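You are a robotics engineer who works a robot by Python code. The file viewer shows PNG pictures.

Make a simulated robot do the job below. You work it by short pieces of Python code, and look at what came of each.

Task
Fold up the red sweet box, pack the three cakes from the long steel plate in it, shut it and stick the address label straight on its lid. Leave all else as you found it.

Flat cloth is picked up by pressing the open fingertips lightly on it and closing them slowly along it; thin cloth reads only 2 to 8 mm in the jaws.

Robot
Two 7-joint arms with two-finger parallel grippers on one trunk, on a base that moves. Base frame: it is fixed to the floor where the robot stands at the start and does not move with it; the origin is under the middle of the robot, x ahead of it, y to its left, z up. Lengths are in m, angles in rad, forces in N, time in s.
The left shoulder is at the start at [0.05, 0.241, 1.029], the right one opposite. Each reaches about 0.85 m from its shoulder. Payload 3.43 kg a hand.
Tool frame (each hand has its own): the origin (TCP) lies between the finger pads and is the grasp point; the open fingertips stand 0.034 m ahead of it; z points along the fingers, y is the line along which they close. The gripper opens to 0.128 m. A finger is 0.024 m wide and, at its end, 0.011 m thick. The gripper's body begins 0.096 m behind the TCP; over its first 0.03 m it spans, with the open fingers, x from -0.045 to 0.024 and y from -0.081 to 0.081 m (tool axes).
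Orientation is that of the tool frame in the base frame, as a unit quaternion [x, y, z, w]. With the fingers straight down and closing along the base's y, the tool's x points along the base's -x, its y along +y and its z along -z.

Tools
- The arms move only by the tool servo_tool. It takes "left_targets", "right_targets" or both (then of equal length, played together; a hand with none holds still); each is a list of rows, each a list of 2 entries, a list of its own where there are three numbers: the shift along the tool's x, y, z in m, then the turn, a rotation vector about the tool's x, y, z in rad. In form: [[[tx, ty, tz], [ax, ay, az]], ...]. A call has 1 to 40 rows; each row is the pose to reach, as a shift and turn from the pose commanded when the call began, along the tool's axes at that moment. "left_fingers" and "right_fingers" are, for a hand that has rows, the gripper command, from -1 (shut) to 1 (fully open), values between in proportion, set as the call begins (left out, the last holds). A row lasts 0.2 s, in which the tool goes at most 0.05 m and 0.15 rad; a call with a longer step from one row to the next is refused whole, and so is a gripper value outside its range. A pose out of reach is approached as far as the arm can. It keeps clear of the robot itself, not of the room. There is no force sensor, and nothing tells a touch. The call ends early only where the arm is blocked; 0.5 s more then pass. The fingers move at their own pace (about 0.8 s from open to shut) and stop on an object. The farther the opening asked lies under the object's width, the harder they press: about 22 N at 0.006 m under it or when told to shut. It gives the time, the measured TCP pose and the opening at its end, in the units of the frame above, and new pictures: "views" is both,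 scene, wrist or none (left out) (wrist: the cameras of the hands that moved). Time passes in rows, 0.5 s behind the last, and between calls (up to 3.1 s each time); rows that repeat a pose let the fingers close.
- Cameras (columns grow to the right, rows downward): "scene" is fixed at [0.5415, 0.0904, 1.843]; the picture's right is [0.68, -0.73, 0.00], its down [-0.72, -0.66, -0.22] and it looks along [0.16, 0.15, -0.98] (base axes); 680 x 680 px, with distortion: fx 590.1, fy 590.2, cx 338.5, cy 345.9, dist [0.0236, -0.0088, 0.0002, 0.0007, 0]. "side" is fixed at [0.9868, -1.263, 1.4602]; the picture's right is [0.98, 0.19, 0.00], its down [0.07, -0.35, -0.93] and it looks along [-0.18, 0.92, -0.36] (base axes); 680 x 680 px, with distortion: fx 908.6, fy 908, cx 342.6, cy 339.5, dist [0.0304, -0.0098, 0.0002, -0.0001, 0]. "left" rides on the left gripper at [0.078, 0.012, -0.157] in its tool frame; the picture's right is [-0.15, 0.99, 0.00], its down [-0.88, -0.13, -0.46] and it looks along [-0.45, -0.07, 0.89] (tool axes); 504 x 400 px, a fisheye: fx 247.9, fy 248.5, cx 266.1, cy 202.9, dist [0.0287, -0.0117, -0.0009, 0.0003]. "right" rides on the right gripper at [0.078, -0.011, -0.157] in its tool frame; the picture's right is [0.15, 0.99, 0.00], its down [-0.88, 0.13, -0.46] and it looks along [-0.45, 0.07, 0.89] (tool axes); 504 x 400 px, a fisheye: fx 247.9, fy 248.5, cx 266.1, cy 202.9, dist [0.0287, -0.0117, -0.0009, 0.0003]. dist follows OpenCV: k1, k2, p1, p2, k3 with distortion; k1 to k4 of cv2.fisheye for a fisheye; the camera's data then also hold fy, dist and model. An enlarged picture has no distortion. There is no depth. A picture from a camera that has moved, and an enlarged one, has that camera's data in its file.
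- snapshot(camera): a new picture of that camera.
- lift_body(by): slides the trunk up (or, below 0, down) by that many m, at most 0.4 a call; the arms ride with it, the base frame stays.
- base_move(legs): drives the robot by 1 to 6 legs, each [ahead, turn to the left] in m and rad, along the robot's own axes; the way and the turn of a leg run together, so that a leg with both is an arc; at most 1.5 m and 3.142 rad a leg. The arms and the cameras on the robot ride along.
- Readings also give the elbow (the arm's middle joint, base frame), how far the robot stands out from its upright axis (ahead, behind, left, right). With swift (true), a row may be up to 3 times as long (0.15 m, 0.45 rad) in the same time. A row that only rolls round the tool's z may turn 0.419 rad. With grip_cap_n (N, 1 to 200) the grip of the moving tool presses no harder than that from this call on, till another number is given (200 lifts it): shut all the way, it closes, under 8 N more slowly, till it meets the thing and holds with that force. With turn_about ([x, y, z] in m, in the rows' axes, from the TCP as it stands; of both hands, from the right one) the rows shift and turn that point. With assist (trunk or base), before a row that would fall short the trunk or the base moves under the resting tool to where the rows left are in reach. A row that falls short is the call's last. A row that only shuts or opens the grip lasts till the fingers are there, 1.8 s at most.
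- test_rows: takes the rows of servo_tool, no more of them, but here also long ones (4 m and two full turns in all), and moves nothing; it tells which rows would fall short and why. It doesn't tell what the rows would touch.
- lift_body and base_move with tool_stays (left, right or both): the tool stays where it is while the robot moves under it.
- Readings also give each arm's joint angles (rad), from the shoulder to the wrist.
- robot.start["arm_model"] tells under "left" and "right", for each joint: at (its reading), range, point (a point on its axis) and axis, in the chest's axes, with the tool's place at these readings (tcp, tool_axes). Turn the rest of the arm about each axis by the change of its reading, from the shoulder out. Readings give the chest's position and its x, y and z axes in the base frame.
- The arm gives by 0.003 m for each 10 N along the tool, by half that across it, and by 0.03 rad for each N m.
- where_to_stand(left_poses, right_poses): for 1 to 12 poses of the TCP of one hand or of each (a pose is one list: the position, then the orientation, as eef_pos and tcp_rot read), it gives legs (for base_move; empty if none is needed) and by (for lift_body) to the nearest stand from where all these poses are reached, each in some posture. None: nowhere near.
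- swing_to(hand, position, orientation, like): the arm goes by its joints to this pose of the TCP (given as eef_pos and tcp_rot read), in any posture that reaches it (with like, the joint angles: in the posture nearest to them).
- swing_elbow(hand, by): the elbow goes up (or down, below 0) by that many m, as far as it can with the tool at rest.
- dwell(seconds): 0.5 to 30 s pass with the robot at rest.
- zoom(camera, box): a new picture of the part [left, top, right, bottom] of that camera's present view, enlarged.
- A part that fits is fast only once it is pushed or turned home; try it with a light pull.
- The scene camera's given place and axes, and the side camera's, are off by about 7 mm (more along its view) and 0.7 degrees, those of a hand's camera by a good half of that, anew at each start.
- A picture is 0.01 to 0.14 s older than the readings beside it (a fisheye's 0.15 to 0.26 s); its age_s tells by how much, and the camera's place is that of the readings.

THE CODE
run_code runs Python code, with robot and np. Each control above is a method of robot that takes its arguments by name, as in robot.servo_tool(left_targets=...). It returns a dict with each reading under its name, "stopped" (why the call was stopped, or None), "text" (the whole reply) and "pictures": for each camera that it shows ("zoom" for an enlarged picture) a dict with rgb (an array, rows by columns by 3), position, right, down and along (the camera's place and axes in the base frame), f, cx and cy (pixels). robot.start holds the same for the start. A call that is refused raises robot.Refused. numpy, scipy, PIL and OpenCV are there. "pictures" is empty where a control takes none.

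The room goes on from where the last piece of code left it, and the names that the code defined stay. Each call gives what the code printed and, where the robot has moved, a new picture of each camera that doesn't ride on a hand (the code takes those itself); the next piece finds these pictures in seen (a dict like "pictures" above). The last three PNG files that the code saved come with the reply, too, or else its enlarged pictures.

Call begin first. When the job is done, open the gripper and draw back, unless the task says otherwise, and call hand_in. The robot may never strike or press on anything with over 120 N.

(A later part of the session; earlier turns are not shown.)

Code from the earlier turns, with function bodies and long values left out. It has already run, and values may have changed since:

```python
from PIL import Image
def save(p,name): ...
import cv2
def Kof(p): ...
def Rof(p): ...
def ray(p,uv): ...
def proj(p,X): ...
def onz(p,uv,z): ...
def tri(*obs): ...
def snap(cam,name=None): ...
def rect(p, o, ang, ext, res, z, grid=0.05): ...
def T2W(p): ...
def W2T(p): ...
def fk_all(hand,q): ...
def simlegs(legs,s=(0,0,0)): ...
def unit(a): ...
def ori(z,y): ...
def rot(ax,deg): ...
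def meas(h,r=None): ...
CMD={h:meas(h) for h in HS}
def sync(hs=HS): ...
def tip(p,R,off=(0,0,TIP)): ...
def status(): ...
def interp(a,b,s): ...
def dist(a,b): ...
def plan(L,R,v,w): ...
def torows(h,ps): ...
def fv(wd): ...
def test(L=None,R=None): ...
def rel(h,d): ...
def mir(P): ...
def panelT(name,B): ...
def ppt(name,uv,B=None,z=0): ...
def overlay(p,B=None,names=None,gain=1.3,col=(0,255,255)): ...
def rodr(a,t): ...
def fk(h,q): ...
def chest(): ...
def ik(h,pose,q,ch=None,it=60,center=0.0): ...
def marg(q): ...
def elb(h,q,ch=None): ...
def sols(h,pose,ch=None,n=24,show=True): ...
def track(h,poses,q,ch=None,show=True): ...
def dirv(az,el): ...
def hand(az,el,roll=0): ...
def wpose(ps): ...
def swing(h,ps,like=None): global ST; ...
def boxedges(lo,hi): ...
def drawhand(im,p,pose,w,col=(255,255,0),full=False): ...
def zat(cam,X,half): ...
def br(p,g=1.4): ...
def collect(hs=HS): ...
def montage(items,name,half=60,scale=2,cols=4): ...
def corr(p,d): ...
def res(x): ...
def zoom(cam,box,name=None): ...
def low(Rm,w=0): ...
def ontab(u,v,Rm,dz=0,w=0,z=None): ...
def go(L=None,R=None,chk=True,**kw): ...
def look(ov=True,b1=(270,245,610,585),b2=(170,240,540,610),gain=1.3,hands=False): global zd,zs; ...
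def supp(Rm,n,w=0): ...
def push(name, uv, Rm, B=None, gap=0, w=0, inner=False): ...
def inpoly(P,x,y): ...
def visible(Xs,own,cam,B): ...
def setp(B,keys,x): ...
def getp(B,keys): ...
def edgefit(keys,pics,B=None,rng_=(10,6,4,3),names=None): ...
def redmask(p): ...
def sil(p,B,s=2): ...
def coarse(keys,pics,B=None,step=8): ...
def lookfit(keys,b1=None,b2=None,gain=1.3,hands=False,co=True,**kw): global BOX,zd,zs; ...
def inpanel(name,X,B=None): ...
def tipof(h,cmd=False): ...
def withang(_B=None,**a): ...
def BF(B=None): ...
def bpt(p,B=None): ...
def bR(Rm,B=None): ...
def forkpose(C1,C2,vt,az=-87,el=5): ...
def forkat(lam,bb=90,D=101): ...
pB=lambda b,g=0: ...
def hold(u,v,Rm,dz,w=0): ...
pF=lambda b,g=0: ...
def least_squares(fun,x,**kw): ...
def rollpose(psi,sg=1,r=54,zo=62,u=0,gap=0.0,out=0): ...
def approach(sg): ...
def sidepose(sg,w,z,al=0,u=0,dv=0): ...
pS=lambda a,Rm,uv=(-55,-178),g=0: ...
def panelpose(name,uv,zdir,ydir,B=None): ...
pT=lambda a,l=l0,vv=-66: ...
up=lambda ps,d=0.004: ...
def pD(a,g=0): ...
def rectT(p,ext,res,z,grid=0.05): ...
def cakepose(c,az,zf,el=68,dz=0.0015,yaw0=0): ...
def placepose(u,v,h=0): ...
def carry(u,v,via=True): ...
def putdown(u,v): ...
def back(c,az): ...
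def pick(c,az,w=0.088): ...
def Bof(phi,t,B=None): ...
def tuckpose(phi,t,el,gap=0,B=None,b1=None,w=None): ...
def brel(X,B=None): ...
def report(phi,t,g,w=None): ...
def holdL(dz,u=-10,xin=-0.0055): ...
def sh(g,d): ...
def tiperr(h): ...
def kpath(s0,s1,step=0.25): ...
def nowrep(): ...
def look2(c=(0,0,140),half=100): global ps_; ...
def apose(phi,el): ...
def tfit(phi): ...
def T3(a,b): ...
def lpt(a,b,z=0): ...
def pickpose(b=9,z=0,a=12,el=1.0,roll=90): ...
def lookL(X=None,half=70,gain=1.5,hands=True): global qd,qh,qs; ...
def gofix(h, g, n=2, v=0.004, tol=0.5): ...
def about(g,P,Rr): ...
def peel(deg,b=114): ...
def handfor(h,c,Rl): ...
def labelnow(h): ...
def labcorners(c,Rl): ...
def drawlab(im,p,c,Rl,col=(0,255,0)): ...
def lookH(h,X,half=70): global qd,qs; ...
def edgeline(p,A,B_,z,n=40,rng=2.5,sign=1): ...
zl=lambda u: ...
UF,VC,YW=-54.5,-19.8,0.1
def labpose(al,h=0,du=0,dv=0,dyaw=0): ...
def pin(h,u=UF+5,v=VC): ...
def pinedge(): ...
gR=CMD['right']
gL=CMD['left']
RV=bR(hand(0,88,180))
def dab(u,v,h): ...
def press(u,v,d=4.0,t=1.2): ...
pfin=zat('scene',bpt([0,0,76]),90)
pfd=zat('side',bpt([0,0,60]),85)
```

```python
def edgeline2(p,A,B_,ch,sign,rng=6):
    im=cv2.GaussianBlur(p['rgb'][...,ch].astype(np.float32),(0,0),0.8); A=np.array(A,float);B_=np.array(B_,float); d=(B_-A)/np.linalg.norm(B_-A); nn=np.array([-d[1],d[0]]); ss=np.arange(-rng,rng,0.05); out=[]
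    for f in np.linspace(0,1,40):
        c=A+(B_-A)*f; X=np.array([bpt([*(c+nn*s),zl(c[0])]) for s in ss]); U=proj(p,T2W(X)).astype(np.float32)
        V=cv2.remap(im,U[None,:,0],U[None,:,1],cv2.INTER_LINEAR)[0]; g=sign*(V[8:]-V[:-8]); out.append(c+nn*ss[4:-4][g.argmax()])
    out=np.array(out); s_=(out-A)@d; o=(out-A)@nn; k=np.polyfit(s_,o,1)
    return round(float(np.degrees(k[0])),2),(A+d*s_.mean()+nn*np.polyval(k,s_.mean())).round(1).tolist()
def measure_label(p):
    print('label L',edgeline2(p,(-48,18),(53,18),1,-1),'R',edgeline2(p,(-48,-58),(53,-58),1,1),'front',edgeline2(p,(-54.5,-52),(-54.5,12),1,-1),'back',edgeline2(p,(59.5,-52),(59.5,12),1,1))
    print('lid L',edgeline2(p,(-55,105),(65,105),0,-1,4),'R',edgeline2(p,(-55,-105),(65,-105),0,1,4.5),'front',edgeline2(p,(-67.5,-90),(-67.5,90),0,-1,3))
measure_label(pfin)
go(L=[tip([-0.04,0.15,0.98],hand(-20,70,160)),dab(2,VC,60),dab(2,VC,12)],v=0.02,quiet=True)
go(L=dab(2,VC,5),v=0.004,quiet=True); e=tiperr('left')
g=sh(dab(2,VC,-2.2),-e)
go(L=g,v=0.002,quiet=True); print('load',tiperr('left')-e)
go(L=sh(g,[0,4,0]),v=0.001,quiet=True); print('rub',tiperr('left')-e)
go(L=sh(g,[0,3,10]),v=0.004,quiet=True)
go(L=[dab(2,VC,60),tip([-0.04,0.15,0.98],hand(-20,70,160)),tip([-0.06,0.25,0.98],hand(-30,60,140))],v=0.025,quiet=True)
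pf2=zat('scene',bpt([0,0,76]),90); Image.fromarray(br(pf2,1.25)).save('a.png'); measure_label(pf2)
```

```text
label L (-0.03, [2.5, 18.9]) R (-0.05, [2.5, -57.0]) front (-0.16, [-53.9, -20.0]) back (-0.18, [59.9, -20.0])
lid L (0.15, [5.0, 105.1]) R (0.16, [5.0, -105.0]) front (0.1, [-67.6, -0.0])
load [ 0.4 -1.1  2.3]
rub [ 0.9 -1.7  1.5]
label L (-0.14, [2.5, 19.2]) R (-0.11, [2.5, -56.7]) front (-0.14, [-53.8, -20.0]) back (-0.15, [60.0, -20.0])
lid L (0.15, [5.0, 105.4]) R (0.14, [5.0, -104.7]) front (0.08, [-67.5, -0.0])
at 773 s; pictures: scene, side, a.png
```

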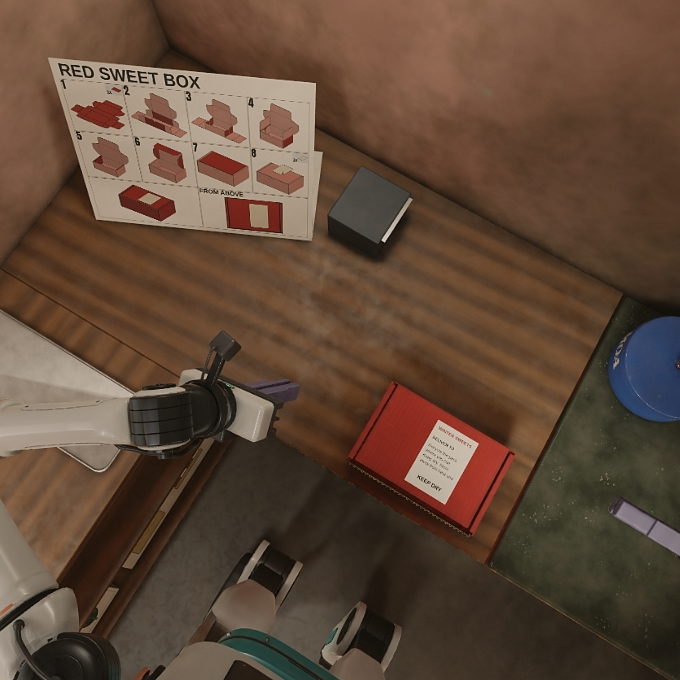

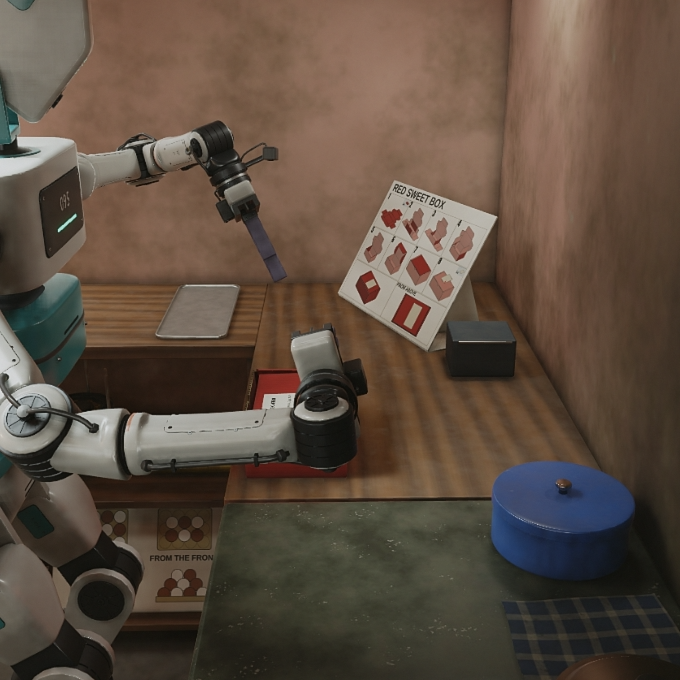

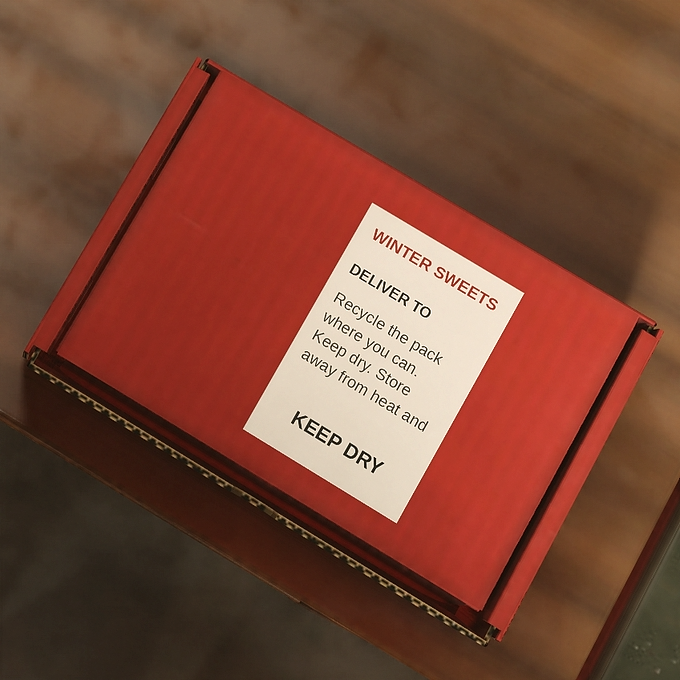

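```python
go(L=sh(CMD['left'],[-20,50,50]),R=tip([-0.06,-0.26,1.06],hand(75,25,70)),lw=0.128,rw=0.128,v=0.02,w=0.08)
ST=robot.dwell(seconds=10)
a=snap('scene'); b=snap('side')
s0=robot.start['pictures']
Image.fromarray(np.concatenate([np.concatenate([s0['scene']['rgb'],a['rgb']],1),np.concatenate([s0['side']['rgb'],b['rgb']],1)],0)).save('a.png')
pfd=zat('side',bpt([0,0,60]),85); Image.fromarray(br(pfd,1.3)).save('b.png')
pf3=zat('scene',bpt([0,0,76]),90); Image.fromarray(br(pf3,1.25)).save('c.png'); measure_label(pf3)
```

```text
left tip [ -83.2  301.2 1031.4] err [-3.1  1.3  1.4] rerr [ 0.2 -0.1  0. ] w 0.1275 q [ 1.36  1.42 -0.94  2.24 -1.48  1.42  1.  ]
right tip [ -59.8 -260.4 1060.7] err [ 0.2 -0.4  0.7] rerr [ 0.1  0.3 -0.2] w 0.1278 q [ 0.55  1.45 -0.41  1.69  2.53 -1.25 -0.  ]
chest [-0.5109  0.0195  1.1567] t 775.2
label L (-0.14, [2.5, 19.2]) R (-0.11, [2.5, -56.7]) front (-0.14, [-53.8, -20.0]) back (-0.15, [60.0, -20.0])
lid L (0.15, [5.0, 105.4]) R (0.12, [5.0, -104.7]) front (0.08, [-67.5, -0.0])
at 785 s; pictures: scene, side, a.png, b.png, c.png
```

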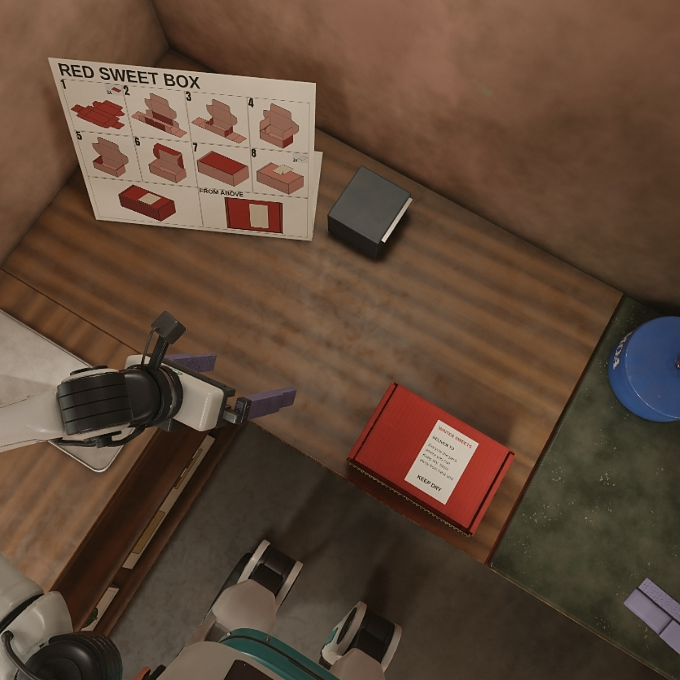

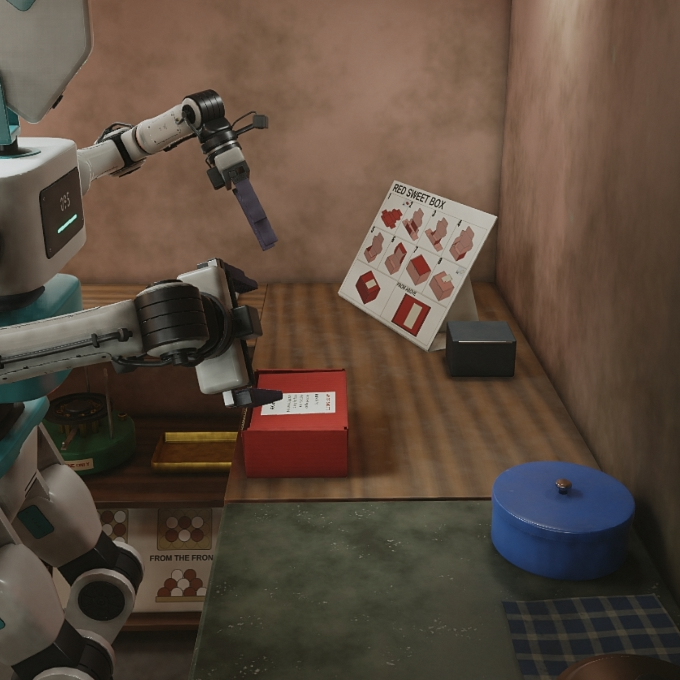

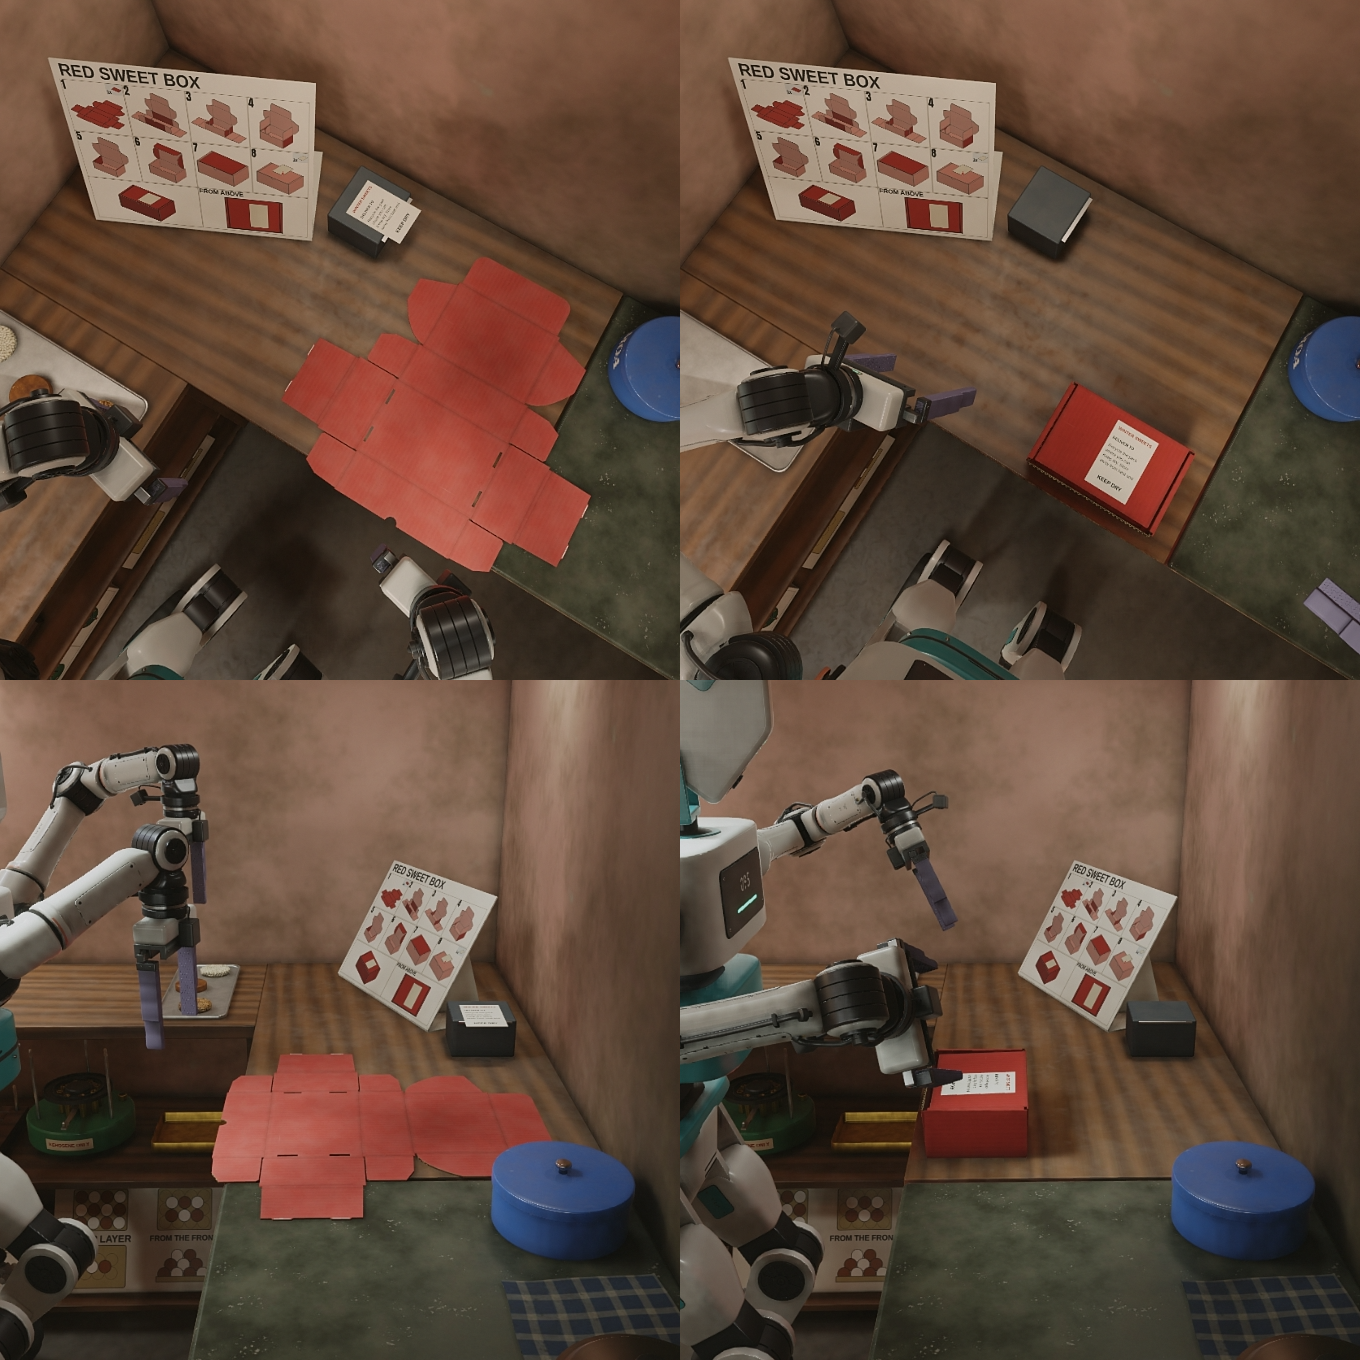

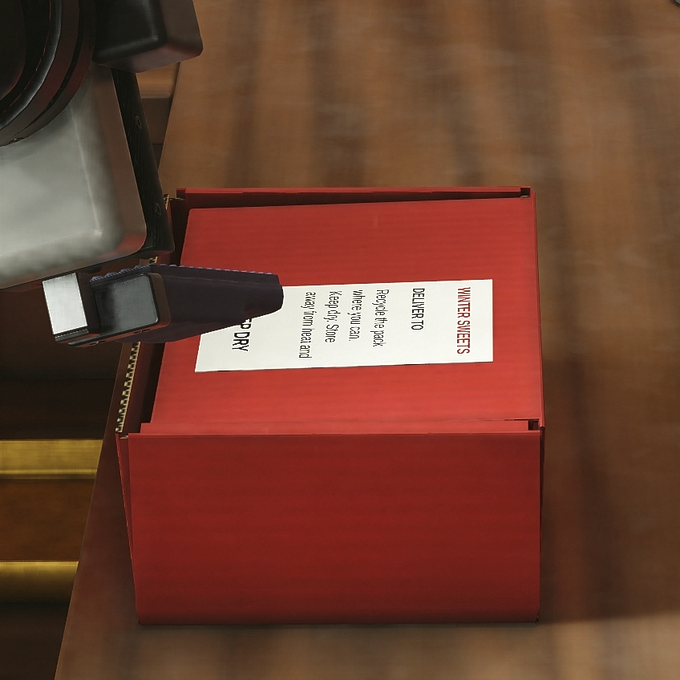

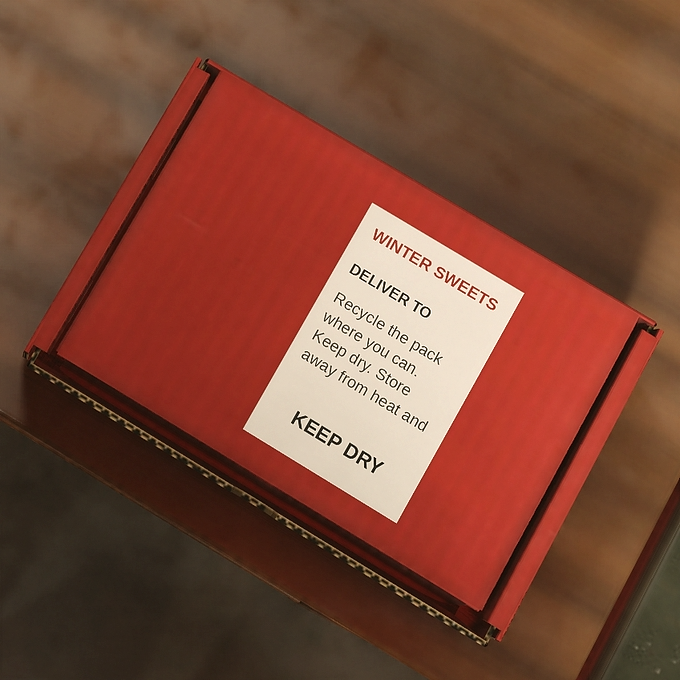

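Request:
hand_in()

```text
Handed in.
```

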